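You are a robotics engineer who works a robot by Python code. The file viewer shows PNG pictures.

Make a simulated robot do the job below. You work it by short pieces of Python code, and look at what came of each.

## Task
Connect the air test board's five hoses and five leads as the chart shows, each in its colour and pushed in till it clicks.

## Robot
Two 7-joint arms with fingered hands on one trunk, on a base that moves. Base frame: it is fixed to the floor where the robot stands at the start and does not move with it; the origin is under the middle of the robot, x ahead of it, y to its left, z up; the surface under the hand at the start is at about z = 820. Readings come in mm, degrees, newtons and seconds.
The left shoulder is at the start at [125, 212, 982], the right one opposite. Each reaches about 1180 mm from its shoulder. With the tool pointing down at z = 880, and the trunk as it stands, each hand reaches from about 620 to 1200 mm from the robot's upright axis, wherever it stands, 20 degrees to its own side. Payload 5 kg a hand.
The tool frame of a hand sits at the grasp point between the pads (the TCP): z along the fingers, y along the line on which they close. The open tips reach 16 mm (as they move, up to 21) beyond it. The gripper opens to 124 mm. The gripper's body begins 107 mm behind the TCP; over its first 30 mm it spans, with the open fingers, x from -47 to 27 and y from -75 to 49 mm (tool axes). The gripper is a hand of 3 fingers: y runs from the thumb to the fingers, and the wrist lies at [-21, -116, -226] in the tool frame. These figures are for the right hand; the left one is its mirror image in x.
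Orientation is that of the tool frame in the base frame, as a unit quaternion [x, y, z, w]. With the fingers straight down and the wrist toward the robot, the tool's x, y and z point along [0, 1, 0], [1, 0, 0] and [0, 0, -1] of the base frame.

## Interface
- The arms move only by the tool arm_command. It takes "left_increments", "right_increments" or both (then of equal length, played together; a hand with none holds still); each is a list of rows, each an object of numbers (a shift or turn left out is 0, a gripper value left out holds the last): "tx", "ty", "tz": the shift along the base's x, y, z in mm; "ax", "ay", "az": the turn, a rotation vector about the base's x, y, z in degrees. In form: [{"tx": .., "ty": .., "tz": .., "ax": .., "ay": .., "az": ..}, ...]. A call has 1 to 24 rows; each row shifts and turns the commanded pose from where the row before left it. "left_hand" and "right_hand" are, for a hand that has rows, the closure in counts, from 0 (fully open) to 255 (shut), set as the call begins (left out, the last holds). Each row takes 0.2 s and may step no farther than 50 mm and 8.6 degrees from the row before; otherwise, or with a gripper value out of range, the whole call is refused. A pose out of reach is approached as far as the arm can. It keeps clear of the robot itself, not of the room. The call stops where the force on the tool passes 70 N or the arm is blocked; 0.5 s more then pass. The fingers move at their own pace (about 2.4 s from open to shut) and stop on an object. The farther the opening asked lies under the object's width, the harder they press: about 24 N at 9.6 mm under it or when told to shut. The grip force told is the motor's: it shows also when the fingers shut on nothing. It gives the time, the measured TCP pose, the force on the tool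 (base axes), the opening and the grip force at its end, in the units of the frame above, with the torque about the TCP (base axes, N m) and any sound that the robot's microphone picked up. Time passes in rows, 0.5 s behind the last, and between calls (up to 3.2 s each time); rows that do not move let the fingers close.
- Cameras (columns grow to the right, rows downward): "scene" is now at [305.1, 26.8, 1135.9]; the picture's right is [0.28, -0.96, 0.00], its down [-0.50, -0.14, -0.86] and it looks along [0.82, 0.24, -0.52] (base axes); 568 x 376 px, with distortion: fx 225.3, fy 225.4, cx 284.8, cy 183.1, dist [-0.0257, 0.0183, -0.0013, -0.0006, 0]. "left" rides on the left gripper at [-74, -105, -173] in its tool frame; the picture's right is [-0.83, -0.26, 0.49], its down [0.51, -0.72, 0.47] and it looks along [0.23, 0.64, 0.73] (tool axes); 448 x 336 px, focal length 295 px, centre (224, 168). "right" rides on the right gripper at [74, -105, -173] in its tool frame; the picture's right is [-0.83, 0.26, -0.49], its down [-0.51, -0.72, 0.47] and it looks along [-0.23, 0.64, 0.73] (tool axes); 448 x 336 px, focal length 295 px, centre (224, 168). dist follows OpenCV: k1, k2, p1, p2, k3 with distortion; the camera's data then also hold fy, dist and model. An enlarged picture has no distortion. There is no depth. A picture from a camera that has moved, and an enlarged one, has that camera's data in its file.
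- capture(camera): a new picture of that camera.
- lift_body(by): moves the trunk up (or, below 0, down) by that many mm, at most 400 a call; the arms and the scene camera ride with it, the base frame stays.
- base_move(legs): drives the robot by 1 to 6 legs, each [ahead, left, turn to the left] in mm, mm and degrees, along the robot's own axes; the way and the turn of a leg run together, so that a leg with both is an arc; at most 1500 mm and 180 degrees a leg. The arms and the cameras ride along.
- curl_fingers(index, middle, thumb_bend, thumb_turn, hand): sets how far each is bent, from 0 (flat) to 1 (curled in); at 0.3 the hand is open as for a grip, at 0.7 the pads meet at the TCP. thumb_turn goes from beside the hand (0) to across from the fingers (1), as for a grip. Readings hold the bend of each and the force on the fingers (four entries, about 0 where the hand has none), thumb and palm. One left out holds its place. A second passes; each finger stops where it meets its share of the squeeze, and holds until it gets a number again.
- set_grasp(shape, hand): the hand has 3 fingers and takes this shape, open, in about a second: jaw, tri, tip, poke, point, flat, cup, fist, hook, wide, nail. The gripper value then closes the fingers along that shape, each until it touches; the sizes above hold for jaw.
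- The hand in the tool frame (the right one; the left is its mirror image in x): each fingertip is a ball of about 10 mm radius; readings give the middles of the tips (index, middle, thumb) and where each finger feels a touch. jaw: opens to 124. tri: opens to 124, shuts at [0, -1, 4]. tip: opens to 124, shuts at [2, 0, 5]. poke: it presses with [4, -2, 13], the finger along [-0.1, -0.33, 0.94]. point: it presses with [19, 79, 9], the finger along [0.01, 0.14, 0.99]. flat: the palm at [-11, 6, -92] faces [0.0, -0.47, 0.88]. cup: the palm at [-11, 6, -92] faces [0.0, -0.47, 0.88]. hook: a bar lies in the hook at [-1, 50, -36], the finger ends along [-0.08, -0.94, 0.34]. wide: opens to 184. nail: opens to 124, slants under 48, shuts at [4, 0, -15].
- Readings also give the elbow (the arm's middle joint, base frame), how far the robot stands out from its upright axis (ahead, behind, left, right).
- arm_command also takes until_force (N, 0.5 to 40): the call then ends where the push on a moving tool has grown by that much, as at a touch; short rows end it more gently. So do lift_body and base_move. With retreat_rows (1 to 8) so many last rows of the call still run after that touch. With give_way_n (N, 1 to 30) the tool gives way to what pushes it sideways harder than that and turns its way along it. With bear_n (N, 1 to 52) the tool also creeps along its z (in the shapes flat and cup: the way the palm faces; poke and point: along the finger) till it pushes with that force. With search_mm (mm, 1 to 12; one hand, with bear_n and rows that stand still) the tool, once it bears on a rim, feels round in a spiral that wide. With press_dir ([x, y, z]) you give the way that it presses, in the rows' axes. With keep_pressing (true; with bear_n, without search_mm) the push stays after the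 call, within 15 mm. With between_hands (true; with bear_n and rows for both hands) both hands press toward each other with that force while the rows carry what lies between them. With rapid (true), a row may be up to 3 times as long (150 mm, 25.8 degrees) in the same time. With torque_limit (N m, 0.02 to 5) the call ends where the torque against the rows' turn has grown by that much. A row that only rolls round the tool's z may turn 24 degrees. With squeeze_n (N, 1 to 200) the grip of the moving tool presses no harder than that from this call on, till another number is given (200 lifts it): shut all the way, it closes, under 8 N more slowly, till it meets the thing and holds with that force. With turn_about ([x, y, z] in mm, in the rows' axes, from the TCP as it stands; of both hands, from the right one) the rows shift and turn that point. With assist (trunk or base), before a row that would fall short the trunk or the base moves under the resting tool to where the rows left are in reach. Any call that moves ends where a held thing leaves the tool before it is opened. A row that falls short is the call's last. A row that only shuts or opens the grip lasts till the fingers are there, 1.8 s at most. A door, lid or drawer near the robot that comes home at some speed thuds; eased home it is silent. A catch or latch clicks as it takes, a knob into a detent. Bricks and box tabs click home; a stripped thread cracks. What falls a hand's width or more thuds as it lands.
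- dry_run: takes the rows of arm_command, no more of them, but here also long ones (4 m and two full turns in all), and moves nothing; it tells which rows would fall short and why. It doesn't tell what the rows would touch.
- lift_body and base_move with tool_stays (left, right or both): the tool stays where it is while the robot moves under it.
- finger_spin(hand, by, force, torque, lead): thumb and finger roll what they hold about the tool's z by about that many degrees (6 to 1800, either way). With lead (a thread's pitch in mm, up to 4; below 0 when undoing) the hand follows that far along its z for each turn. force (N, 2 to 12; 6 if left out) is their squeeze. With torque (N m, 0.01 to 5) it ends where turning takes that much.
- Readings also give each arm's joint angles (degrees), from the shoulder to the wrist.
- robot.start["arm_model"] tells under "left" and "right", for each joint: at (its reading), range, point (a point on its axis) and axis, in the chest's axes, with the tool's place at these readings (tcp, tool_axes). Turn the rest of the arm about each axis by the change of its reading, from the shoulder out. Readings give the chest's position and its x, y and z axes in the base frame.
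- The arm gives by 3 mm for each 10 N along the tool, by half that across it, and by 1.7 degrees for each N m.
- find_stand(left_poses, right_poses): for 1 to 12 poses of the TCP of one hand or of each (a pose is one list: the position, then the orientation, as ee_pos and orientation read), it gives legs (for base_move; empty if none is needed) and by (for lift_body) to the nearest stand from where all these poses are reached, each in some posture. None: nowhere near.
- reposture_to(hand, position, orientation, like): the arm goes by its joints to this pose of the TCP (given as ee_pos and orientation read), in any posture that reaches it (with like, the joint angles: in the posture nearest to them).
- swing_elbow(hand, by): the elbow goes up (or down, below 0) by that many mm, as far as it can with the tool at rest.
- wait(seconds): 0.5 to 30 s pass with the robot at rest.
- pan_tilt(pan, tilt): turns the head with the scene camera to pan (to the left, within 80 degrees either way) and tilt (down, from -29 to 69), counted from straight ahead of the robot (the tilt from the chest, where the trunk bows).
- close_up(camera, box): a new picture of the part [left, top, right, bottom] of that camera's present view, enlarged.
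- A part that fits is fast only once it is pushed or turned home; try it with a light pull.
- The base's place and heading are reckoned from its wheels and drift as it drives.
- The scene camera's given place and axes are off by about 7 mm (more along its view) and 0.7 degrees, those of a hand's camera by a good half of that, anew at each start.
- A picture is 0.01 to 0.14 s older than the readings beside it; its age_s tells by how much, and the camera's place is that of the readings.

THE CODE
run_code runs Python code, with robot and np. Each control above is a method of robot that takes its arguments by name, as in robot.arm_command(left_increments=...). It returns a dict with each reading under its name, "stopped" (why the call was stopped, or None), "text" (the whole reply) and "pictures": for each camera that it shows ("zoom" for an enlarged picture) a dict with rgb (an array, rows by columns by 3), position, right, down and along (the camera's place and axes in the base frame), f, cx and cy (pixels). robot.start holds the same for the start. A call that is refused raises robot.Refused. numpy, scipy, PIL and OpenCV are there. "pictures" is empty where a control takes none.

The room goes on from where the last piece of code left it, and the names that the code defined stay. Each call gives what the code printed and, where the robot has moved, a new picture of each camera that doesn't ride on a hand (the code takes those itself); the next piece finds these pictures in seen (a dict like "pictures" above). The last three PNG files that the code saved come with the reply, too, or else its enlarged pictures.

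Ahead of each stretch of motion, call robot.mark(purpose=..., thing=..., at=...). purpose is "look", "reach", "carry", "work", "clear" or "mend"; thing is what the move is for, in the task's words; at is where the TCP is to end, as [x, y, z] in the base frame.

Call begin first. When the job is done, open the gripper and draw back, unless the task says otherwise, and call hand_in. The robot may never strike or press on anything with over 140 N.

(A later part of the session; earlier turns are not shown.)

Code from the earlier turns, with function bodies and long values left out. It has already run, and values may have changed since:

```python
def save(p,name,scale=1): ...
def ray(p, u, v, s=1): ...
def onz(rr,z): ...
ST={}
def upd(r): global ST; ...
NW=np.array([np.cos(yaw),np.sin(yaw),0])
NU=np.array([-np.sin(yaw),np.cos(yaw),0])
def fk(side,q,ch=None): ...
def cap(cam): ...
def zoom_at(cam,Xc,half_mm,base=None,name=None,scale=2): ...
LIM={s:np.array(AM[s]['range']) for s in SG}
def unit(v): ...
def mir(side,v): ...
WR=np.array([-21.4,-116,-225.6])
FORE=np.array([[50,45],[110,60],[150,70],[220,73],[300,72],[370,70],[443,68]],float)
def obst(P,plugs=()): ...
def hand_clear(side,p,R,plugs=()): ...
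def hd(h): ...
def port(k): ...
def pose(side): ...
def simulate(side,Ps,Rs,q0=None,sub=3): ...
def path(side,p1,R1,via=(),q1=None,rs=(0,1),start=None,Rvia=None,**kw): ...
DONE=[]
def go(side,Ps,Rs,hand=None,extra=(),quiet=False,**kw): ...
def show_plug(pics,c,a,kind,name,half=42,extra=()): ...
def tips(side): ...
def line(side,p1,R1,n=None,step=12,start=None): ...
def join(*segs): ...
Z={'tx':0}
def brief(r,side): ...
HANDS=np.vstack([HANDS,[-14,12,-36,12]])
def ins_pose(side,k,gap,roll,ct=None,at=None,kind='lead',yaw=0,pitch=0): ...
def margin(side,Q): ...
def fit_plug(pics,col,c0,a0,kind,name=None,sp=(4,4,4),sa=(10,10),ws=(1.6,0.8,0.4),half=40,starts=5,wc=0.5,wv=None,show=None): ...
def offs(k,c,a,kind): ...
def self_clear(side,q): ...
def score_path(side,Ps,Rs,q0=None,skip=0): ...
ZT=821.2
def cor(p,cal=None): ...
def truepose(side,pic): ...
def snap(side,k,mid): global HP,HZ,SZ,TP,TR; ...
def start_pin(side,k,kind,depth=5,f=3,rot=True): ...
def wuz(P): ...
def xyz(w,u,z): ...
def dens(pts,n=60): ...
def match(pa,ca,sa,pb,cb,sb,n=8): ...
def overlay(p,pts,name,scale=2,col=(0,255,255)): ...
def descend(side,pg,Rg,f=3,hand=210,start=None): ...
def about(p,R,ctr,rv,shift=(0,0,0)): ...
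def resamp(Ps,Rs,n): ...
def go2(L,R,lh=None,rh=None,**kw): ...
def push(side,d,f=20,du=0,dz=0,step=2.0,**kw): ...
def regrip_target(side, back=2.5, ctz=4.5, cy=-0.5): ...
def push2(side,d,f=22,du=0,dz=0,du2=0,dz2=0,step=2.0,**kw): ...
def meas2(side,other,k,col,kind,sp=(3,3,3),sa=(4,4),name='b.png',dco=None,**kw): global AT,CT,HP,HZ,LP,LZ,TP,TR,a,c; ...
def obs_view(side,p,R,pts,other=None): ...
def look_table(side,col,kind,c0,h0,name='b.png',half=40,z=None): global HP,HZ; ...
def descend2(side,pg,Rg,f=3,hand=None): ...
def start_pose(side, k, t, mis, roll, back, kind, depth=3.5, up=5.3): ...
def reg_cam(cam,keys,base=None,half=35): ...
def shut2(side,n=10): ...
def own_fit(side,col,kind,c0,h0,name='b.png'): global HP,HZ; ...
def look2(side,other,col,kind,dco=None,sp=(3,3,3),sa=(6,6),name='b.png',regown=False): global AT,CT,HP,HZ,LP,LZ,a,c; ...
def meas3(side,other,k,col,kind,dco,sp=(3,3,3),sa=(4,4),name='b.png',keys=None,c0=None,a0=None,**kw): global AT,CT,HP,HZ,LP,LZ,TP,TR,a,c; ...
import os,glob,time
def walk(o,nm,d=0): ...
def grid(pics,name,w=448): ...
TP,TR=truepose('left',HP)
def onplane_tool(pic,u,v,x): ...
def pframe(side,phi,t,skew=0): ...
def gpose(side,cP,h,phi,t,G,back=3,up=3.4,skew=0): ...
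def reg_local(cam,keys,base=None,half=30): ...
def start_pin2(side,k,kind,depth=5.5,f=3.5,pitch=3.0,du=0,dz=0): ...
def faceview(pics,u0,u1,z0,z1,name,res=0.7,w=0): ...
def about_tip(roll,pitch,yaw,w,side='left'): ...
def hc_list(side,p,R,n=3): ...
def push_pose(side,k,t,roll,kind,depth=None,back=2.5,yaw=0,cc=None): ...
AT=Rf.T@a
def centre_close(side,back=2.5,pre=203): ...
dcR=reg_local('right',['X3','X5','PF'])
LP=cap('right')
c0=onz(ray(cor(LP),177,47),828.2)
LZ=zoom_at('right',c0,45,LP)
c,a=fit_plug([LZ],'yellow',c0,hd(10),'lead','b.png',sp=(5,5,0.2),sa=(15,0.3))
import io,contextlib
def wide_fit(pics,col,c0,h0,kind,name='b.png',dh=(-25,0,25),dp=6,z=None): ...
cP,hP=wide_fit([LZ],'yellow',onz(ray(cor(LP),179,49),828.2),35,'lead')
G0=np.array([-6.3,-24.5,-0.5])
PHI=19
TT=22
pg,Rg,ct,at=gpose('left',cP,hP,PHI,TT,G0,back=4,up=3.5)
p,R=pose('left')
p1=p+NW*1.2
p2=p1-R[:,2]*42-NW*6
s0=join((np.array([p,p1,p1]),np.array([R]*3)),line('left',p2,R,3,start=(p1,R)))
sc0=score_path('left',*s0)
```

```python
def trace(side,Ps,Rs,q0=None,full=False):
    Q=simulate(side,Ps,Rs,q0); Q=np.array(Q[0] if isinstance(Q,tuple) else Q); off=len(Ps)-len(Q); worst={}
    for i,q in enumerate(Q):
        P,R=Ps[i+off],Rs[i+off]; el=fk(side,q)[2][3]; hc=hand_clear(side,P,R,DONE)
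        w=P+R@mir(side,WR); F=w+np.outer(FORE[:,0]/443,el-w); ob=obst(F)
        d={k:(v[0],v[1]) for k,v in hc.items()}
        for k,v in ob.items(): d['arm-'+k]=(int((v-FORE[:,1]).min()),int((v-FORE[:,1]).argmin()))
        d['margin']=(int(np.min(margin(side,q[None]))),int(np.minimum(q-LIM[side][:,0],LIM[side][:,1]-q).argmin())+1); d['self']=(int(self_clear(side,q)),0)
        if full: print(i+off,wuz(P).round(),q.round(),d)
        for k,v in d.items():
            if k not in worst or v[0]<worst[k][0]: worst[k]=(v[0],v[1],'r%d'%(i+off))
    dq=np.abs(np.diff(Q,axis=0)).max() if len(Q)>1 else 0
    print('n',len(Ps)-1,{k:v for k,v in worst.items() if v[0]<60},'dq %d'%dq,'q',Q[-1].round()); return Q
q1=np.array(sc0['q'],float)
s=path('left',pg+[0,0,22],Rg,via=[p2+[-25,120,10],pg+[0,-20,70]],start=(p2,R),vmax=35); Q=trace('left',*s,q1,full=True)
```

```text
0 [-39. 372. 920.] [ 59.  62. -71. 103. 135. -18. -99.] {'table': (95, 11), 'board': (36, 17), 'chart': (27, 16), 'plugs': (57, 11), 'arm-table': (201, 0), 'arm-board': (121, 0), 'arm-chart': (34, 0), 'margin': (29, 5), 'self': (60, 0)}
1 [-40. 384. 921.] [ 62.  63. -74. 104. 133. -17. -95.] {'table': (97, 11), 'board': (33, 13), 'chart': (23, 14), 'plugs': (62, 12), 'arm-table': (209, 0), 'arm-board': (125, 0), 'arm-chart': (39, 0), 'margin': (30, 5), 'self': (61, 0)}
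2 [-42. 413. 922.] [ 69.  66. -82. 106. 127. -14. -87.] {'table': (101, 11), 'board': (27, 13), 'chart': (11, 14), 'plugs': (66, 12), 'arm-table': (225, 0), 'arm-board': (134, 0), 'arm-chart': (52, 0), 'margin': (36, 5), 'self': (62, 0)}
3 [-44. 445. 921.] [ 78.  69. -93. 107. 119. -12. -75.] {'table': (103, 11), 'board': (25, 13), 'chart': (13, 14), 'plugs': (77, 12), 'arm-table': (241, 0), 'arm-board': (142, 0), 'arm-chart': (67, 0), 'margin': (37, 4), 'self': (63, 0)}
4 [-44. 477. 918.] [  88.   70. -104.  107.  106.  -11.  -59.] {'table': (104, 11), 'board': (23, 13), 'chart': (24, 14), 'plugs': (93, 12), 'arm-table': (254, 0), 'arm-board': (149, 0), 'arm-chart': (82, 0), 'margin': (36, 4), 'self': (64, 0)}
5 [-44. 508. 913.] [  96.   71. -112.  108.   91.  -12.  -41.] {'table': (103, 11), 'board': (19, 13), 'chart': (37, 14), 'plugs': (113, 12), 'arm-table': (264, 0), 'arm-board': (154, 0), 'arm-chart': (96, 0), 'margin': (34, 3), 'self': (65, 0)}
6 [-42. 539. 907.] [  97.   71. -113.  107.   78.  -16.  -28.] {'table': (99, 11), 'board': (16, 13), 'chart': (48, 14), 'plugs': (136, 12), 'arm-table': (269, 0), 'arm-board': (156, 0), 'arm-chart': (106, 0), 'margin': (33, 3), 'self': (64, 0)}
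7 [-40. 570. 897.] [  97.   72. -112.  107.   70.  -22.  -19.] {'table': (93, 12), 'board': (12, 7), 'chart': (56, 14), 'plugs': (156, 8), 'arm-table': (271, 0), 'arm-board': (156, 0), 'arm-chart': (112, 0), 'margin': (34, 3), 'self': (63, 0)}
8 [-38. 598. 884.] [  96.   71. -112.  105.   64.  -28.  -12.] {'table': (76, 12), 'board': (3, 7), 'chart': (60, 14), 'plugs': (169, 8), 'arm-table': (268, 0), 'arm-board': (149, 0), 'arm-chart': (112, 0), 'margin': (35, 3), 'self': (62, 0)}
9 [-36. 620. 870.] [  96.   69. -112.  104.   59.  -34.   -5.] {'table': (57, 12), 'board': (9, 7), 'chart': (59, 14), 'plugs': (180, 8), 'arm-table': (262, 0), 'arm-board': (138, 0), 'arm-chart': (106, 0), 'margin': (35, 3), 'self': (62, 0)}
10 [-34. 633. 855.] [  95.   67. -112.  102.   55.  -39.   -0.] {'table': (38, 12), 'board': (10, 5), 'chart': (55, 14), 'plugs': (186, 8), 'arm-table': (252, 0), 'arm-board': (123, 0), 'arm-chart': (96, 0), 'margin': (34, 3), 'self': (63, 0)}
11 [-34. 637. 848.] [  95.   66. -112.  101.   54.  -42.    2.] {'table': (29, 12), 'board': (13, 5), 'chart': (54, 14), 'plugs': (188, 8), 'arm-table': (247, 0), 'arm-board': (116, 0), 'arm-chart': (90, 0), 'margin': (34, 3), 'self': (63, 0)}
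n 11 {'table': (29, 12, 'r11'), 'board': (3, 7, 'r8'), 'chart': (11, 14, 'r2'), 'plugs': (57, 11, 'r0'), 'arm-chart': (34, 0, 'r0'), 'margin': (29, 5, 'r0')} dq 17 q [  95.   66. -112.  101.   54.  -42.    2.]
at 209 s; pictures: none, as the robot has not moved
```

```python
def metrics(side,Ps,Rs,q0=None,skip=0,skipend=0):
    Q=simulate(side,Ps,Rs,q0); Q=np.array(Q[0] if isinstance(Q,tuple) else Q); off=len(Ps)-len(Q); cl=[];err=0
    for i,q in enumerate(Q):
        P,R=Ps[i+off],Rs[i+off]; f=fk(side,q); el=f[2][3]; err=max(err,np.linalg.norm(f[0]-P))
        C=P+mir(side,HANDS[:,:3])@R.T; ob=obst(C,DONE)
        w=P+R@mir(side,WR); F=w+np.outer(FORE[:,0]/443,el-w); oa=obst(F)
        cl.append(min(min((v-HANDS[:,3]).min()+(12 if k=='table' else 0) for k,v in ob.items()),min((v-FORE[:,1]).min() for v in oa.values()),self_clear(side,q)+10))
    cl=np.array(cl); ref=np.minimum(np.minimum(cl[0]+6*np.arange(len(cl)),cl[-1]+6*np.arange(len(cl))[::-1]),35)
    return dict(defc=float((cl-ref).min()),cl=float(cl.min()),clend=float(cl[-1]),m=float(margin(side,Q).min()),mend=float(margin(side,Q[-1:]).min()),dq=float(np.abs(np.diff(Q,axis=0)).max()),q=Q[-1],err=err,n=len(Ps)-1)
def plan(side,p1,R1,via,start=None,q0=None,n=50,sig=22,vmax=35,tail=None,seed=0,fix=(),rsopts=((0,1),(0.15,1),(0,0.85),(0.3,1),(0,0.7)),**kw):
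    rng=np.random.default_rng(seed); via=np.array(via,float); best_=None; cur=via.copy(); rs=rsopts[0]
    for it in range(n):
        v=cur.copy(); r_=rs
        if it:
            dv=rng.normal(0,sig*(0.5 if it%2 else 1),via.shape); dv[list(fix)]=0; v=v+dv
            if rng.random()<0.35: r_=rsopts[rng.integers(len(rsopts))]
        s=path(side,p1,R1,via=list(v),start=start,vmax=vmax,rs=r_,**kw); s2=s if tail is None else join(s,line(side,tail[0],tail[1],2,start=(p1,R1)))
        m=metrics(side,*s2,q0); L=np.linalg.norm(np.diff(s[0],axis=0),axis=1).sum()
        cost=-3*min(m['defc'],0)+2*max(0,15-m['m'])+0.04*L+0.5*m['n']+max(0,m['dq']-14)+5*max(0,m['err']-8)-0.5*min(m['clend'],35)+0.02*np.abs(v-via).sum()
        if best_ is None or cost<best_[0]: best_=(cost,s,m,r_); cur=v; rs=r_
    print('rs',best_[3],'via',[wuz(x).round() for x in cur]); trace(side,*best_[1],q0); return best_[1]
t0=time.time()
s=plan('left',pg+[0,0,22],Rg,[p2+[-5,120,5],pg+[-20,-20,60]],start=(p2,R),q0=q1,tail=(pg,Rg)); print(time.time()-t0)
```

```text
rs (0.15, 1) via [array([-35., 455., 959.]), array([-111.,  652.,  865.])]
n 12 {'table': (29, 12, 'r12'), 'board': (13, 5, 'r12'), 'chart': (27, 16, 'r0'), 'plugs': (57, 11, 'r0'), 'arm-chart': (34, 0, 'r0'), 'margin': (25, 5, 'r2'), 'self': (58, 0, 'r2')} dq 16 q [ 84.  67. -98. 101.  53. -46.  -2.]
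6.967090368270874
at 209 s; pictures: none, as the robot has not moved
```

```python
robot.mark(purpose='clear',thing='yellow lead at HUB X2',at=list(p2.round()))
r=go('left',*s0,hand=200)
robot.mark(purpose='reach',thing='yellow lead (plug for PUSHER S1)',at=list(pg.round()))
r=upd(robot.curl_fingers(hand='left',index=0.762,thumb_turn=0.975,thumb_bend=0.49)); print(r['clock'],r['left_bend'],r['left_fingertips'])
r=go('left',*s); print(r['left_bend'])
HP=cap('left'); HZ=zoom_at('left',cP,45,HP)
cP,hP=wide_fit([HZ],'yellow',cP,hP,'lead',dh=(0,))
save(cap('right'),'a.png')
```

```text
t 210.2 stop:  []
 p [965.7, 455.7, 920.0] F [0.1, -0.3, 1.0] M [-0.01, 0.02, 0.03] open 27.4 grip 0.1
 q [58.5, 61.4, -69.9, 102.8, 133.7, -18.4, -97.8] el [514.5, 895.5, 1178.3] tips [[-1.8, 22.1, 5.1], [11.7, -5.3, -62.5], [-0.9, -23.8, 3.3]] ff [0.0, 0.0, 0.1, 0.0, 0.1, 0.0] touch None
211.1 [0.76, 0.93, 0.57, 0.98] [[-7.6, -4.4, -5.8], [12.7, -5.0, -58.1], [-4.3, -43.1, 4.3]]
t 214.0 stop:  []
 p [947.1, 720.2, 848.2] F [-0.5, 0.8, -0.7] M [-0.02, -0.03, 0.0] open 24.7 grip 0.1
 q [83.5, 67.0, -97.1, 101.5, 53.1, -46.2, -2.2] el [525.9, 919.7, 1272.3] tips [[-8.1, -4.9, -5.7], [12.7, -5.0, -58.1], [-4.3, -43.1, 4.3]] ff [0.0, 0.0, 0.0, 0.0, 0.1, 0.1] touch None
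[0.76, 0.93, 0.57, 0.98]
plug [930.32 733.54 828.17] heading 39.4 score 0.60
at 214 s; pictures: scene, b.png, a.png
```

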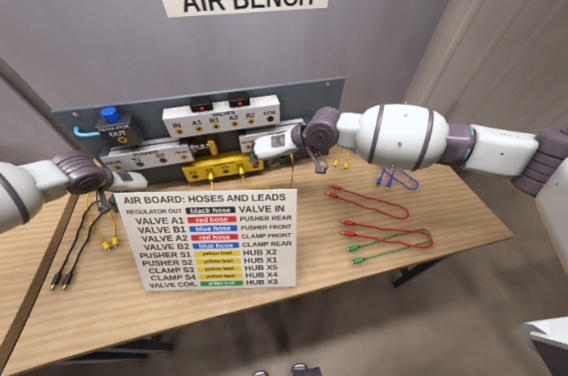

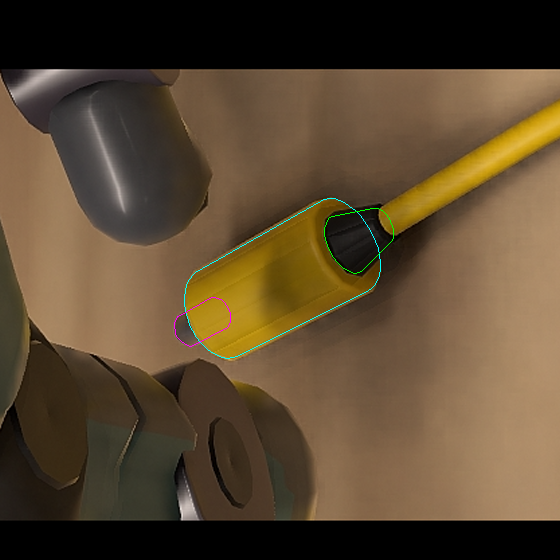

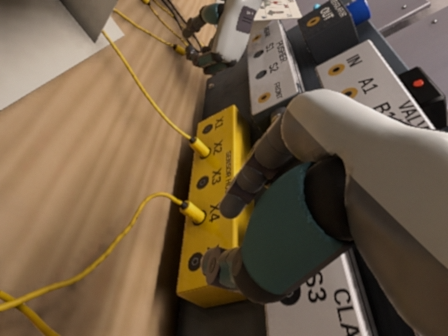

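```python
def deep_pose(side,cP,hP,t=22,phi=22,back=4,I=None,gap=18.8):
    I=np.array(ST[side+'_fingertips'][0]) if I is None else I
    sk=4 if side=='left' else -4
    at,nt=pframe(side,phi,t,sk); d=np.cross(nt,at); d=d*np.sign(d[1])
    return gpose(side,cP,hP,phi,t,I-d*gap,back=back,up=3.0,skew=sk)
pg,Rg,ct,at=deep_pose('left',cP,hP); print(pg-pose('left')[0],ct,at,hc_list('left',pg,Rg))
r=descend2('left',pg,Rg)
def deep_close(side):
    r=upd(robot.curl_fingers(hand=side,thumb_bend=0.68,index=0.82)); brief(r,side); print(r[side+'_bend'],np.array(tips(side))[[0,2],2]-ZT); return r
r=deep_close('left')
save(zoom_at('left',cP,45),'a.png')
```

```text
[  1.11   1.51 -20.57] [ -4.31 -20.24   5.64] [0.92 0.2  0.32] [(3, 21.9), (7, 26.2), (5, 31.1)]
t 217.1 stop: stopped in row 12 (left hand): the force on the tool changed by as much as was asked; the commanded pose now lies on the row's line, as far along as the tool go []
 p [948.7, 721.9, 826.0] F [0.3, 0.6, 3.5] M [-0.06, 0.01, 0.02] open 25.5 grip 1.7
 q [81.8, 64.4, -96.9, 99.1, 50.5, -49.2, 2.4] el [541.3, 908.4, 1255.4] tips [[-6.8, -4.6, -7.3], [12.7, -5.0, -58.1], [-4.3, -43.1, 4.3]] ff [3.2, 0.1, 0.0, 0.0, 0.0, 0.0] touch [[-11.9, 1.5, 0.8], None, None]
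 tips z 10.1 14.4 vs plan [ 0.5  0.2 -1.6]
t 218.4 stop:  []
 p [947.5, 721.8, 827.8] F [-2.1, 2.5, 7.3] M [-0.03, 0.11, -0.03] open 14.3 grip 19.1
 q [81.9, 64.4, -96.9, 99.2, 50.7, -49.4, 2.2] el [544.0, 907.3, 1260.1] tips [[-9.5, -4.3, -6.1], [12.7, -5.0, -58.1], [-1.2, -27.8, 6.4]] ff [20.7, 0.0, 0.0, 0.1, 18.0, 0.0] touch [[-8.4, -4.7, 2.3], None, [-2.7, -21.1, 5.0]]
[0.75, 0.93, 0.7, 1.0] [ 9.79 10.31]
at 218 s; pictures: scene, a.png
```

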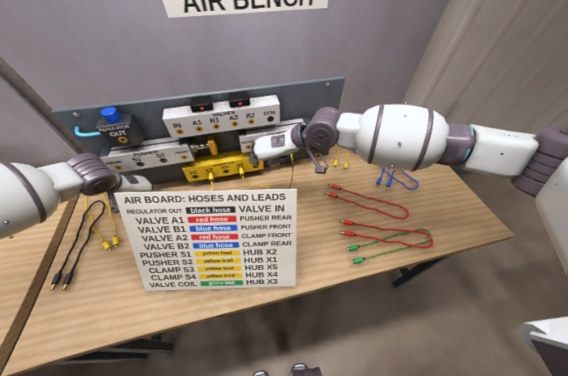

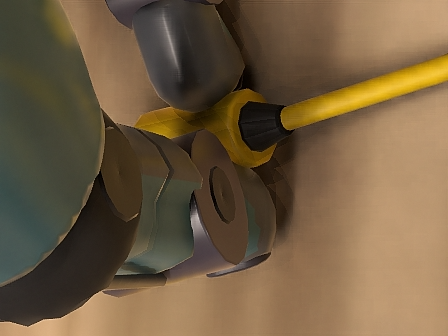

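```python
robot.mark(purpose='carry',thing='yellow lead to PUSHER S1',at=list((port('S1')-NW*30).round()))
p,R=pose('left'); up=np.array([0,0,1.])
r=upd(robot.arm_command(left_increments=[{'tz':4},{'tz':6},{'tz':10,'tx':-3},{'tz':14,'tx':-6}])); brief(r,'left')
def ct_from_touch(side,r,back):
    T=np.array(r[side+'_fingertips']); tc=r[side+'_touch']; m=(np.array(tc[0])+np.array(tc[2]))/2
    d=unit(T[0]-T[2]); at=unit(AT-d*(AT@d)); return m+at*back,at
AT=at; CT,AT=ct_from_touch('left',r,4); print(CT,AT)
dcR=reg_local('right',['X3','S2','PF'])
look2('left','right','yellow','lead',dcR,sp=(2.5,1.5,1.5),sa=(8,8))
```

```text
t 219.7 stop:  []
 p [938.5, 723.0, 859.6] F [0.3, -0.3, -2.0] M [0.03, -0.03, -0.02] open 12.5 grip 17.8
 q [83.4, 66.9, -95.6, 102.9, 51.9, -52.0, 1.5] el [530.6, 915.9, 1269.6] tips [[-10.6, 1.3, -4.1], [12.7, -5.0, -58.1], [-1.5, -23.7, 5.7]] ff [17.8, 0.1, 0.0, 0.1, 17.6, 0.1] touch [[-10.4, -4.3, 0.3], None, [-4.8, -16.4, 5.1]]
[-4.1  -8.69  3.69] [0.87 0.42 0.25]
reg right ['X3', 'S2', 'PF', 'S2', 'PF'] [-0.68 -0.27 -1.1   0.06 -0.04  0.02] rms 0.20
fit shift [ 1.07  0.32 -0.36  4.25  2.03] score 0.27 2nd [ 0.11  0.01 -0.07 -0.01  0.1 ]
 CT [-3.22 -8.39  4.42] AT [0.91 0.34 0.25] tilt 15.5
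at 220 s; pictures: scene, b.png
```

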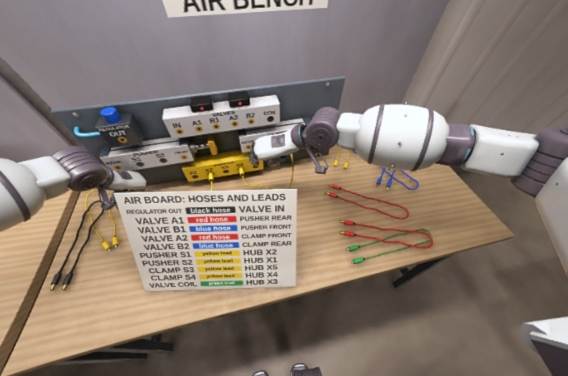

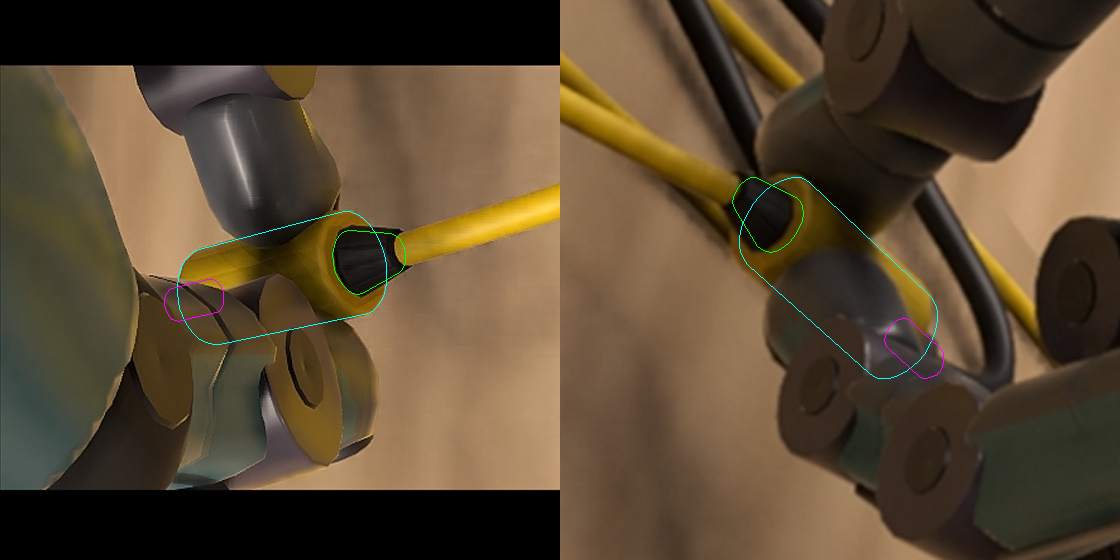

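```python
r=upd(robot.curl_fingers(hand='left',thumb_turn=0.935)); brief(r,'left'); print(r['left_bend'])
if r['left_touch'][0] is not None and r['left_touch'][2] is not None:
    CT,AT=ct_from_touch('left',r,4); print(CT,AT)
look2('left','right','yellow','lead',dcR,sp=(2.5,1.5,1.5),sa=(8,8))
```

```text
t 220.6 stop:  []
 p [938.4, 723.2, 859.4] F [0.2, 0.1, 0.0] M [-0.01, 0.0, 0.02] open 12.3 grip 18.6
 q [83.4, 66.9, -95.6, 102.8, 52.0, -52.0, 1.5] el [530.6, 915.9, 1269.6] tips [[-10.8, 1.1, -3.1], [12.7, -5.0, -58.1], [-6.4, -24.5, 5.9]] ff [18.4, 0.0, 0.0, 0.1, 18.5, 0.0] touch [[-11.0, -3.9, 2.0], None, [-6.9, -16.2, 4.4]]
[0.74, 0.93, 0.7, 0.99]
[-5.25 -9.02  4.33] [0.92 0.26 0.28]
fit shift [ 0.13 -0.46 -1.07  3.41 -0.79] score 0.24 2nd [ 0.01  0.03 -0.02  0.05 -0.01]
 CT [-5.58 -8.19  5.1 ] AT [0.92 0.21 0.32] tilt 19.0
at 221 s; pictures: scene, b.png
```

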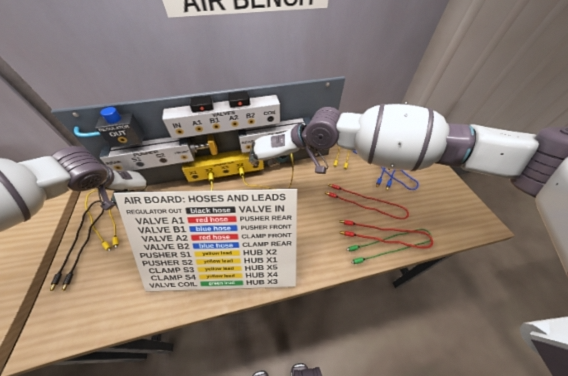

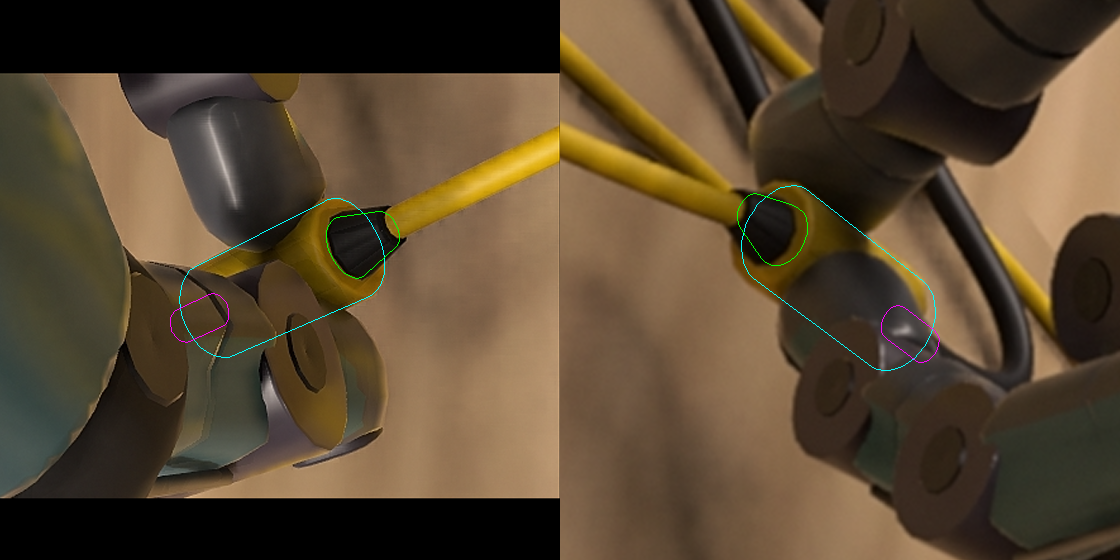

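```python
r=upd(robot.curl_fingers(hand='left',thumb_turn=0.85)); brief(r,'left'); print(r['left_bend'])
if r['left_touch'][0] is not None and r['left_touch'][2] is not None:
    CT,AT=ct_from_touch('left',r,4); print(CT,AT)
look2('left','right','yellow','lead',dcR,sp=(2.5,1.5,1.5),sa=(8,8))
print('knuckle',(mir('left',HANDS[13,:3])-CT)@AT)
```

```text
t 221.5 stop:  []
 p [938.4, 723.1, 859.3] F [-1.0, 0.6, 0.2] M [-0.01, 0.01, 0.05] open 11.5 grip 20.0
 q [83.3, 66.9, -95.6, 102.8, 52.0, -52.0, 1.5] el [530.6, 915.9, 1269.6] tips [[-11.2, 2.4, -2.4], [12.7, -5.0, -58.1], [-5.7, -23.3, 6.4]] ff [19.9, 0.0, 0.0, 0.1, 19.3, 0.1] touch [[-11.0, -3.1, 1.4], None, [-8.5, -14.7, 5.2]]
[0.74, 0.93, 0.69, 0.99]
[-6.11 -7.72  4.46] [0.91 0.29 0.29]
fit shift [ 0.48  0.01 -0.94  4.46  0.43] score 0.23 2nd [ 0.04 -0.01  0.02 -0.01  0.2 ]
 CT [-6.03 -7.27  5.41] AT [0.92 0.22 0.32] tilt 18.9
knuckle 16.016222141322082
at 222 s; pictures: scene, b.png
```

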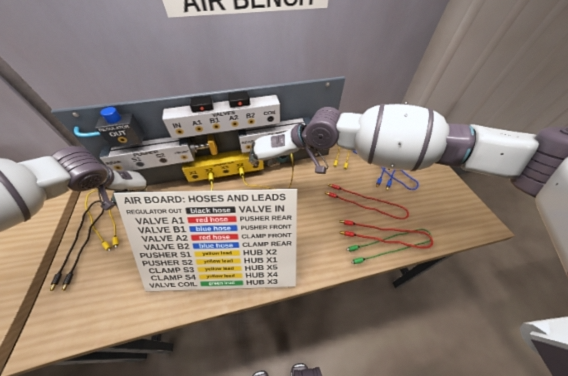

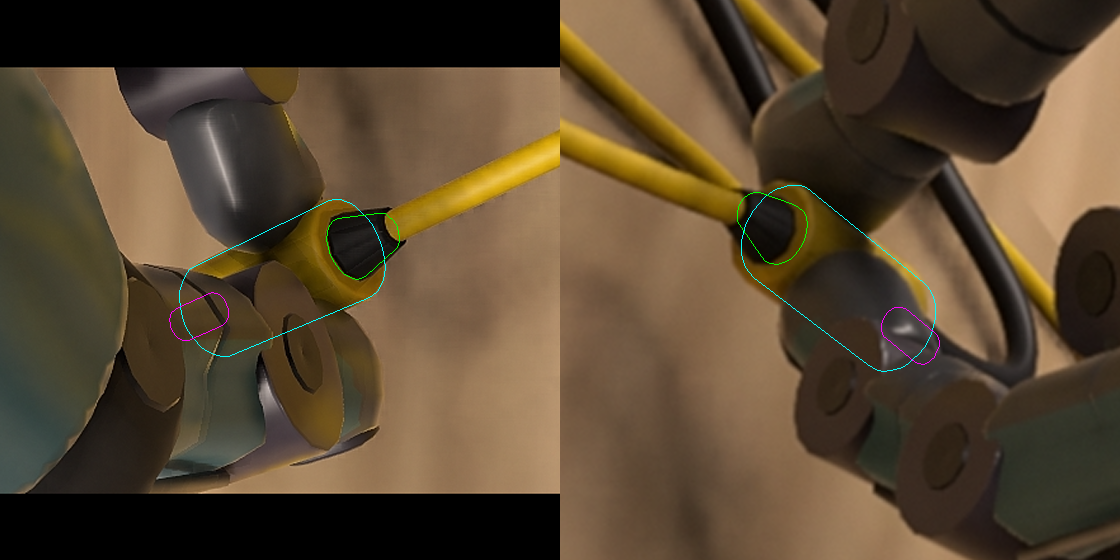

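```python
r=upd(robot.arm_command(left_increments=[Z],left_hand=255)); brief(r,'left'); print(r['left_bend'],r['left_shape'])
if r['left_touch'] and r['left_touch'][0] is not None and r['left_touch'][2] is not None:
    CT,AT=ct_from_touch('left',r,4); print(CT,AT)
look2('left','right','yellow','lead',dcR,sp=(2.5,1.5,1.5),sa=(8,8))
print('knuckle',(mir('left',HANDS[13,:3])-CT)@AT)
```

```text
t 222.4 stop:  []
 p [938.3, 723.1, 859.3] F [0.7, -0.7, 0.4] M [0.02, 0.01, -0.01] open 6.2 grip 0.1
 q [83.3, 66.9, -95.6, 102.8, 52.0, -52.0, 1.5] el [530.6, 915.9, 1269.6] tips [[-2.8, 14.3, 5.3], [12.5, -4.4, -59.2], [0.9, -7.4, 3.7]] ff [0.0, 0.0, 0.1, 0.0, 0.0, 0.0] touch None
[0.66, 0.94, 0.7, 1.0] tip
Traceback (most recent call last):
  File "code168", line 2, in <module>
    if r['left_touch'] and r['left_touch'][0] is not None and r['left_touch'][2] is not None:
       ~^^^^^^^^^^^^^^
KeyError: 'left_touch'
at 222 s; pictures: scene
```

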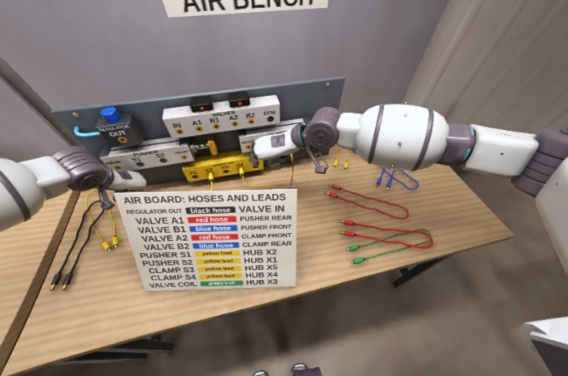

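```python
robot.mark(purpose='mend',thing='yellow lead (plug for PUSHER S1): new grip',at=list((cP+[0,0,5]).round()))
def deep_open(side):
    r=upd(robot.curl_fingers(hand=side,index=0.762,thumb_turn=0.92,thumb_bend=0.49)); print(r['clock'],r[side+'_bend'],r[side+'_fingertips']); return r
r=deep_open('left')
HP=cap('left'); HZ=zoom_at('left',cP,55,HP); dcR=reg_local('right',['X3','S2','PF']); LZ=zoom_at('right',cP,50); LZ['dc']=dcR
cP,hP=wide_fit([HZ,LZ],'yellow',cP,hP,'lead',dh=(-15,10))
save(HP,'a.png')
```

```text
223.7 [0.76, 0.93, 0.56, 0.94] [[-8.6, -5.7, -6.1], [11.8, -5.1, -57.0], [-13.5, -46.2, 3.9]]
reg right ['X3', 'S2', 'PF', 'S2', 'PF'] [-0.83 -0.11 -0.9   0.04 -0.05  0.02] rms 0.18
plug [936.55 732.86 828.73] heading 44.8 score 0.33
at 224 s; pictures: scene, b.png, a.png
```

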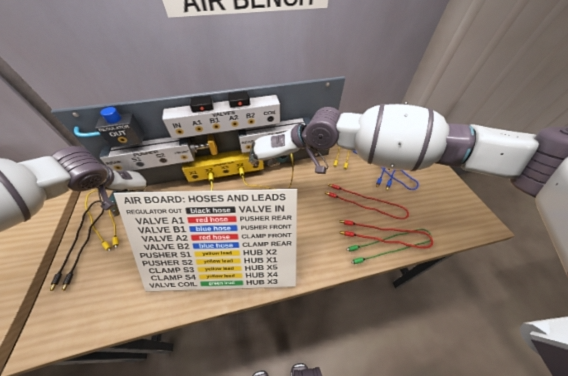

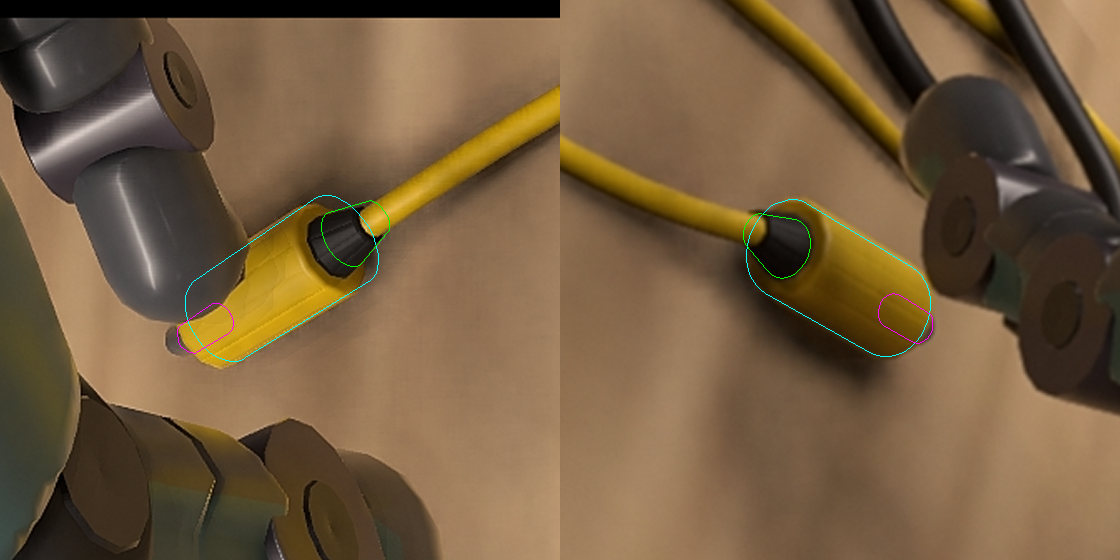

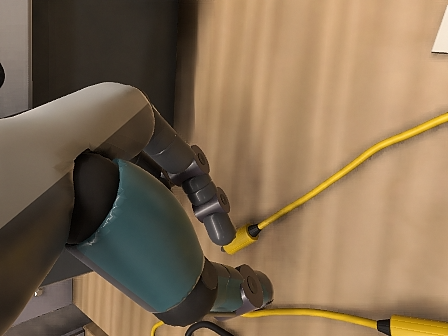

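```python
cP,hP=wide_fit([HZ],'yellow',cP,hP,'lead',dh=(0,),dp=3)
def deep_pose(side,cP,hP,t=28,phi=22,back=6.5,I=None,gap=18.3,skew=-5):
    I=np.array(ST[side+'_fingertips'][0]) if I is None else I
    sk=skew if side=='left' else -skew
    at,nt=pframe(side,phi,t,sk); d=np.cross(nt,at); d=d*np.sign(d[1])
    return gpose(side,cP,hP,phi,t,I-d*gap,back=back,up=3.0,skew=sk)
pg,Rg,ct,at=deep_pose('left',cP,hP); print(pg-pose('left')[0],ct,at,(mir('left',HANDS[13,:3])-ct)@at)
s=line('left',pg+[0,0,17],Rg,3); trace('left',*join(s,line('left',pg,Rg,2,start=(s[0][-1],Rg))))
r=go('left',*s)
HP=cap('left'); HZ=zoom_at('left',cP,45,HP); cP,hP=wide_fit([HZ],'yellow',cP,hP,'lead',dh=(0,),dp=3)
pg,Rg,ct,at=deep_pose('left',cP,hP); print(pg-pose('left')[0])
```

```text
plug [939.11 735.05 828.16] heading 43.8 score 0.43
[ 19.43  -1.14 -30.94] [ -5.7  -21.28   5.52] [0.88 0.09 0.47] 3.724004941966569
n 5 {'table': (6, 12, 'r5'), 'board': (10, 5, 'r0'), 'chart': (39, 14, 'r0'), 'margin': (41, 4, 'r0')} dq 2 q [ 81.  65. -97. 101.  42. -48.   4.]
t 224.8 stop:  []
 p [959.4, 720.7, 845.6] F [0.5, 0.7, 0.1] M [0.02, 0.04, 0.01] open 25.5 grip 0.0
 q [81.7, 65.1, -96.0, 102.0, 43.3, -50.0, 2.5] el [539.2, 913.1, 1258.8] tips [[-7.8, -5.6, -7.6], [11.8, -5.1, -57.0], [-14.3, -44.7, 4.0]] ff [0.0, 0.0, 0.0, 0.0, 0.0, 0.1] touch None
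plug [938.32 734.27 828.22] heading 43.8 score 0.50
[ -2.92   1.05 -18.81]
at 225 s; pictures: scene, b.png
```

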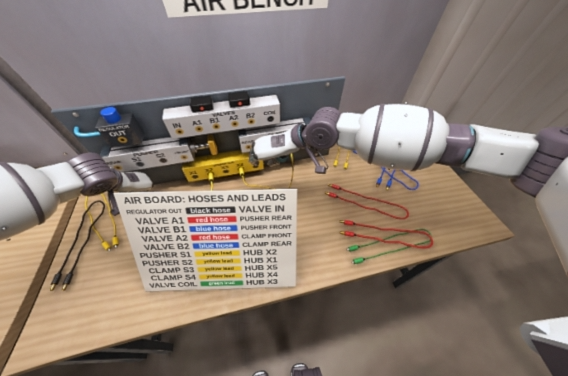

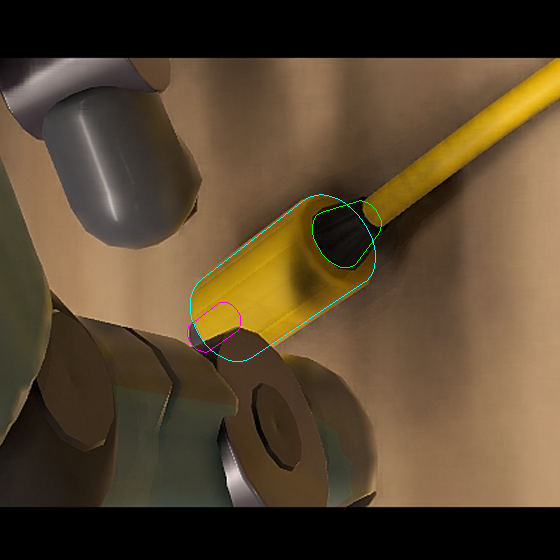

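```python
pg,Rg,ct,at=deep_pose('left',cP,hP,I=np.array([-8.2,-5.4,-6.6]))
r=descend2('left',pg,Rg,f=2)
def deep_close(side,turn=0.94):
    r=upd(robot.curl_fingers(hand=side,thumb_bend=0.68,index=0.82,thumb_turn=turn)); brief(r,side); print(r[side+'_bend'],np.array(tips(side))[[0,2],2]-ZT); return r
r=deep_close('left')
if r['left_grip_force']>6:
    robot.mark(purpose='carry',thing='yellow lead to PUSHER S1',at=list((port('S1')-NW*30).round()))
    r=upd(robot.arm_command(left_increments=[{'tz':4},{'tz':6},{'tz':10,'tx':-3},{'tz':12,'tx':-6}])); brief(r,'left')
    AT=at; CT,AT=ct_from_touch('left',r,6); print(CT,AT)
    dcR=reg_local('right',['X3','S2','PF'])
    look2('left','right','yellow','lead',dcR,sp=(2.5,1.5,1.5),sa=(8,8))
    print('knuckle',(mir('left',HANDS[13,:3])-CT)@AT)
```

```text
t 227.5 stop: stopped in row 11 (left hand): the force on the tool changed by as much as was asked; the commanded pose now lies on the row's line, as far along as the tool go []
 p [955.9, 721.0, 827.1] F [-0.6, -0.4, 3.3] M [-0.05, 0.01, -0.01] open 25.2 grip 1.8
 q [80.0, 64.6, -96.1, 101.0, 41.9, -48.5, 2.9] el [541.1, 908.1, 1252.8] tips [[-8.4, -7.3, -5.7], [11.8, -5.1, -57.0], [-14.3, -44.7, 4.0]] ff [3.0, 0.0, 0.1, 0.0, 0.0, 0.1] touch [[-14.3, -1.2, 1.0], None, None]
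 tips z 9.0 10.7 vs plan [-0.6 -0.5 -0.8]
t 228.5 stop:  []
 p [954.8, 721.0, 828.1] F [-2.0, 0.7, 7.2] M [0.07, 0.09, -0.04] open 14.8 grip 14.1
 q [80.1, 64.7, -96.1, 101.1, 42.0, -48.7, 2.8] el [541.1, 908.1, 1252.8] tips [[-8.2, -3.5, -5.7], [11.8, -5.1, -57.0], [-6.2, -30.2, 6.2]] ff [12.4, 0.1, 0.0, 0.0, 15.5, 0.1] touch [[-5.1, -8.3, 0.8], None, [-7.0, -21.9, 3.9]]
[0.75, 0.93, 0.69, 0.98] [8.89 9.12]
t 229.8 stop:  []
 p [945.9, 721.2, 859.5] F [0.5, 1.0, 0.9] M [0.01, -0.05, -0.06] open 13.5 grip 14.1
 q [81.4, 67.0, -94.9, 104.8, 43.4, -50.9, 1.9] el [527.2, 921.3, 1264.1] tips [[-8.5, -1.4, -5.1], [11.6, -4.6, -56.7], [-7.9, -26.8, 6.3]] ff [14.5, 0.1, 0.0, 0.0, 14.0, 0.1] touch [[-8.3, -6.5, -0.2], None, [-7.9, -20.3, 5.0]]
[ -2.8  -12.15   4.91] [0.88 0.21 0.42]
reg right ['X3', 'S2', 'PF', 'S2', 'PF'] [-0.68 -0.17 -0.91  0.05 -0.04  0.02] rms 0.17
fit shift [ 1.45  0.83 -1.03  9.49  1.45] score 0.23 2nd [ 0.02 -0.01 -0.03  0.01  0.16]
 CT [ -1.96 -12.26   6.69] AT [0.89 0.05 0.46] tilt 27.2
knuckle -2.9399029770922747
at 230 s; pictures: scene, b.png
```

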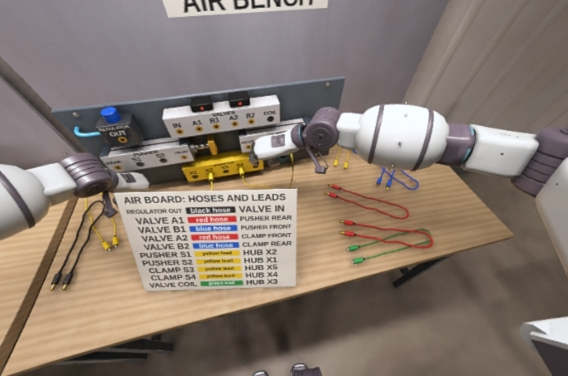

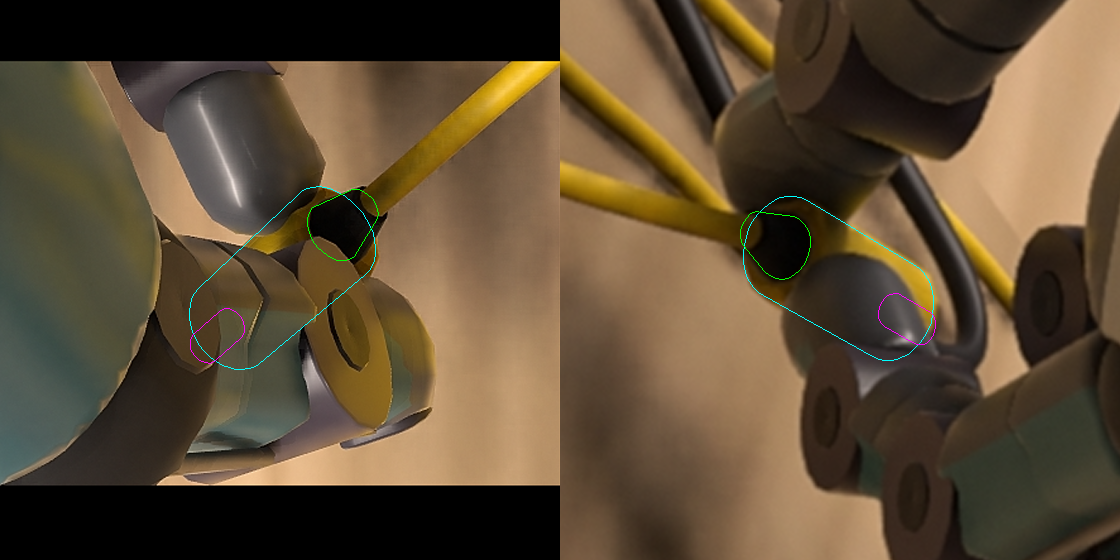

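```python
CT=np.array([-2.2,-12.3,6.0]); AT=unit(np.array([0.89,0.10,0.45]))
p,R=pose('left')
for roll in (15,25,35):
    ps,Rs_=ins_pose('left','S1',-11,roll); print(roll,hc_list('left',ps,Rs_),hand_clear('left',ps,Rs_,DONE)['chart'])
ROLL=28
pi_,Ri=ins_pose('left','S1',9,ROLL)
s=plan('left',pi_,Ri,[p+[-15,-5,50],pi_-NW*35+NU*15-[0,0,10]],vmax=22,n=30,sig=15,fix=())
```

```text
15 [(13, 0.8), (7, 8.4), (17, 9.3)] (108, 4)
25 [(13, 3.6), (7, 8.4), (17, 9.4)] (115, 6)
35 [(13, 1.3), (7, 8.4), (17, 8.9)] (120, 6)
rs (0, 0.7) via [array([-111.,  646.,  876.]), array([-86., 565., 987.])]
n 13 {'table': (37, 12, 'r0'), 'board': (14, 5, 'r0'), 'chart': (37, 14, 'r0'), 'margin': (1, 5, 'r9'), 'self': (50, 0, 'r12')} dq 31 q [  58.   75.  -63.   98.  156.  -35. -112.]
at 230 s; pictures: none, as the robot has not moved
```

```python
for ROLL in (14,20):
    pi_,Ri=ins_pose('left','S1',9,ROLL)
    s=plan('left',pi_,Ri,[p+[-25,-5,30],pi_-NW*35+NU*15-[0,0,10]],vmax=22,n=30,sig=15,wmax=6)
    print(obs_view('right',*pose('right'),[port('S1')-NW*10]))
```

```text
rs (0.15, 1) via [array([-136.,  674.,  894.]), array([-102.,  578.,  974.])]
n 13 {'table': (37, 12, 'r0'), 'board': (14, 5, 'r0'), 'chart': (30, 14, 'r2'), 'margin': (27, 4, 'r5'), 'self': (51, 0, 'r13')} dq 14 q [ 79.  76. -84. 103. 134. -29. -93.]
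[(256, 44, 'occ30', 'd547', 'az66', 'el-8')]
rs (0, 1) via [array([-126.,  643.,  892.]), array([-101.,  536.,  983.])]
n 12 {'table': (37, 12, 'r0'), 'board': (14, 5, 'r0'), 'chart': (35, 14, 'r1'), 'margin': (17, 5, 'r12'), 'self': (52, 0, 'r12')} dq 18 q [  74.   76.  -80.  101.  147.  -30. -104.]
[(256, 44, 'occ30', 'd547', 'az66', 'el-8')]
at 230 s; pictures: none, as the robot has not moved
```

```python
ROLL=18
pi_,Ri=ins_pose('left','S1',9,ROLL)
s=plan('left',pi_,Ri,[xyz(-126,650,892),xyz(-98,555,980)],vmax=22,n=20,sig=10,wmax=6)
r=go('left',*s)
dcR=reg_local('right',['S2','PF','PR'])
meas3('left','right','S1','yellow','lead',dcR,sp=(2,2,2),sa=(6,5))
save(cap('right'),'a.png')
```

```text
rs (0, 1) via [array([-128.,  659.,  885.]), array([-101.,  560.,  980.])]
n 12 {'table': (37, 12, 'r0'), 'board': (14, 5, 'r0'), 'chart': (37, 14, 'r0'), 'margin': (21, 5, 'r12'), 'self': (52, 0, 'r11')} dq 15 q [  76.   76.  -82.  102.  143.  -30. -101.]
t 232.7 stop:  []
 p [958.5, 624.9, 992.5] F [0.2, -0.1, -0.3] M [0.01, 0.03, 0.01] open 13.2 grip 14.0
 q [74.9, 75.9, -81.0, 101.5, 142.8, -29.6, -101.1] el [456.9, 949.0, 1286.3] tips [[-8.5, -1.4, -5.1], [11.8, -4.8, -57.3], [-10.0, -27.2, 5.6]] ff [13.8, 0.1, 0.1, 0.0, 13.7, 0.0] touch [[-7.8, -6.1, 0.9], None, [-8.7, -19.9, 4.5]]
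reg right ['S2', 'PF', 'S2', 'PF'] [-0.69 -0.06 -0.07  0.04 -0.05 -0.  ] rms 0.18
reg left ['A1', 'A1', 'B1', 'A1', 'B1', 'A2', 'B2', 'B1', 'A2', 'B2', 'COIL', 'B1', 'A2', 'B2', 'COIL', 'A2', 'B2', 'COIL', 'PF', 'CR', 'S3', 'CR', 'S3', 'S3', 'X1', 'X3', 'X5'] [ 0.56 -0.66 -0.61 -0.03  0.05 -0.07] rms 0.16
true-read [-1.1  -0.06 -0.21]
fit shift [ 2.83 -1.26 -0.37  4.67 -1.26] score 0.31 2nd [ 0.02 -0.01 -0.01  0.09 -0.03]
tip-port: w -7.73 u 1.40 z -1.52 axis yaw 4.8 pitch -1.3
CT [ -0.14 -10.98   7.94] AT [0.9  0.02 0.44]
at 233 s; pictures: scene, b.png, a.png
```

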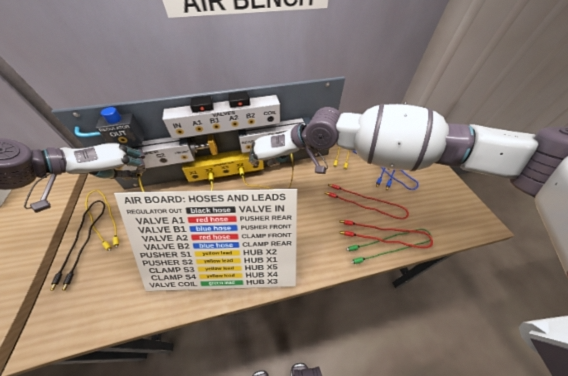

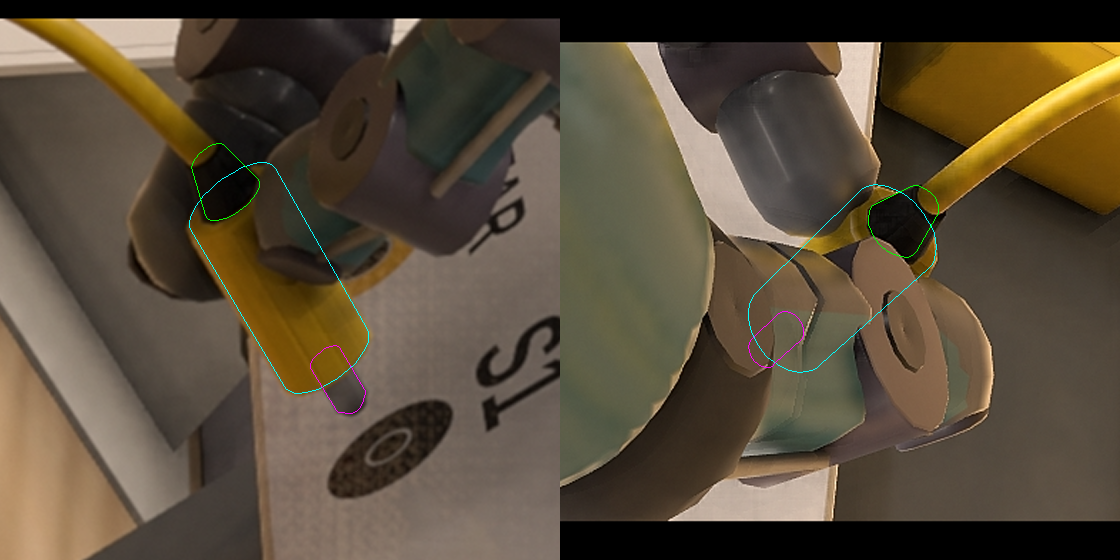

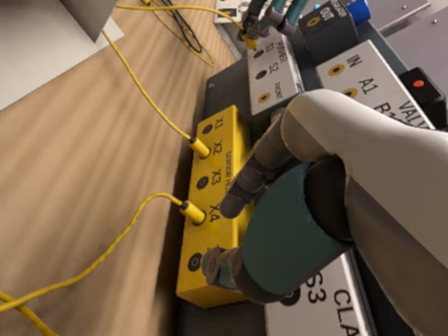

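```python
S3=cap('scene'); dcS=reg_local('scene',['S2','PF','OUT','IN'],S3)
SZ=zoom_at('scene',c,45,S3); SZ['dc']=dcS
dcR=reg_local('right',['S1','S2']); LZ['dc']=dcR
c,a=fit_plug([LZ,HZ,SZ],'yellow',c,a,'lead','b.png',sp=(2,2,2),sa=(5,4)); offs('S1',c,a,'lead'); CT,AT=TR.T@(c-TP),TR.T@a; print(CT,AT)
```

```text
reg scene ['OUT', 'IN', 'S2', 'PF', 'IN', 'S2', 'PF', 'OUT', 'S2', 'IN', 'S2', 'PF'] [ 0.48  0.14  0.28 -0.01 -0.05  0.  ] rms 0.38
reg right ['S1', 'S2', 'S1', 'S2'] [-0.55 -0.24  0.01  0.02 -0.06 -0.02] rms 0.04
fit shift [ 0.16  0.3  -0.12 -0.53  0.33] score 0.26 2nd [ 0.02 -0.03  0.   -0.03  0.04]
tip-port: w -7.58 u 1.50 z -1.51 axis yaw 4.2 pitch -0.9
[  0.   -11.3    8.01] [0.9  0.03 0.44]
at 233 s; pictures: b.png
```

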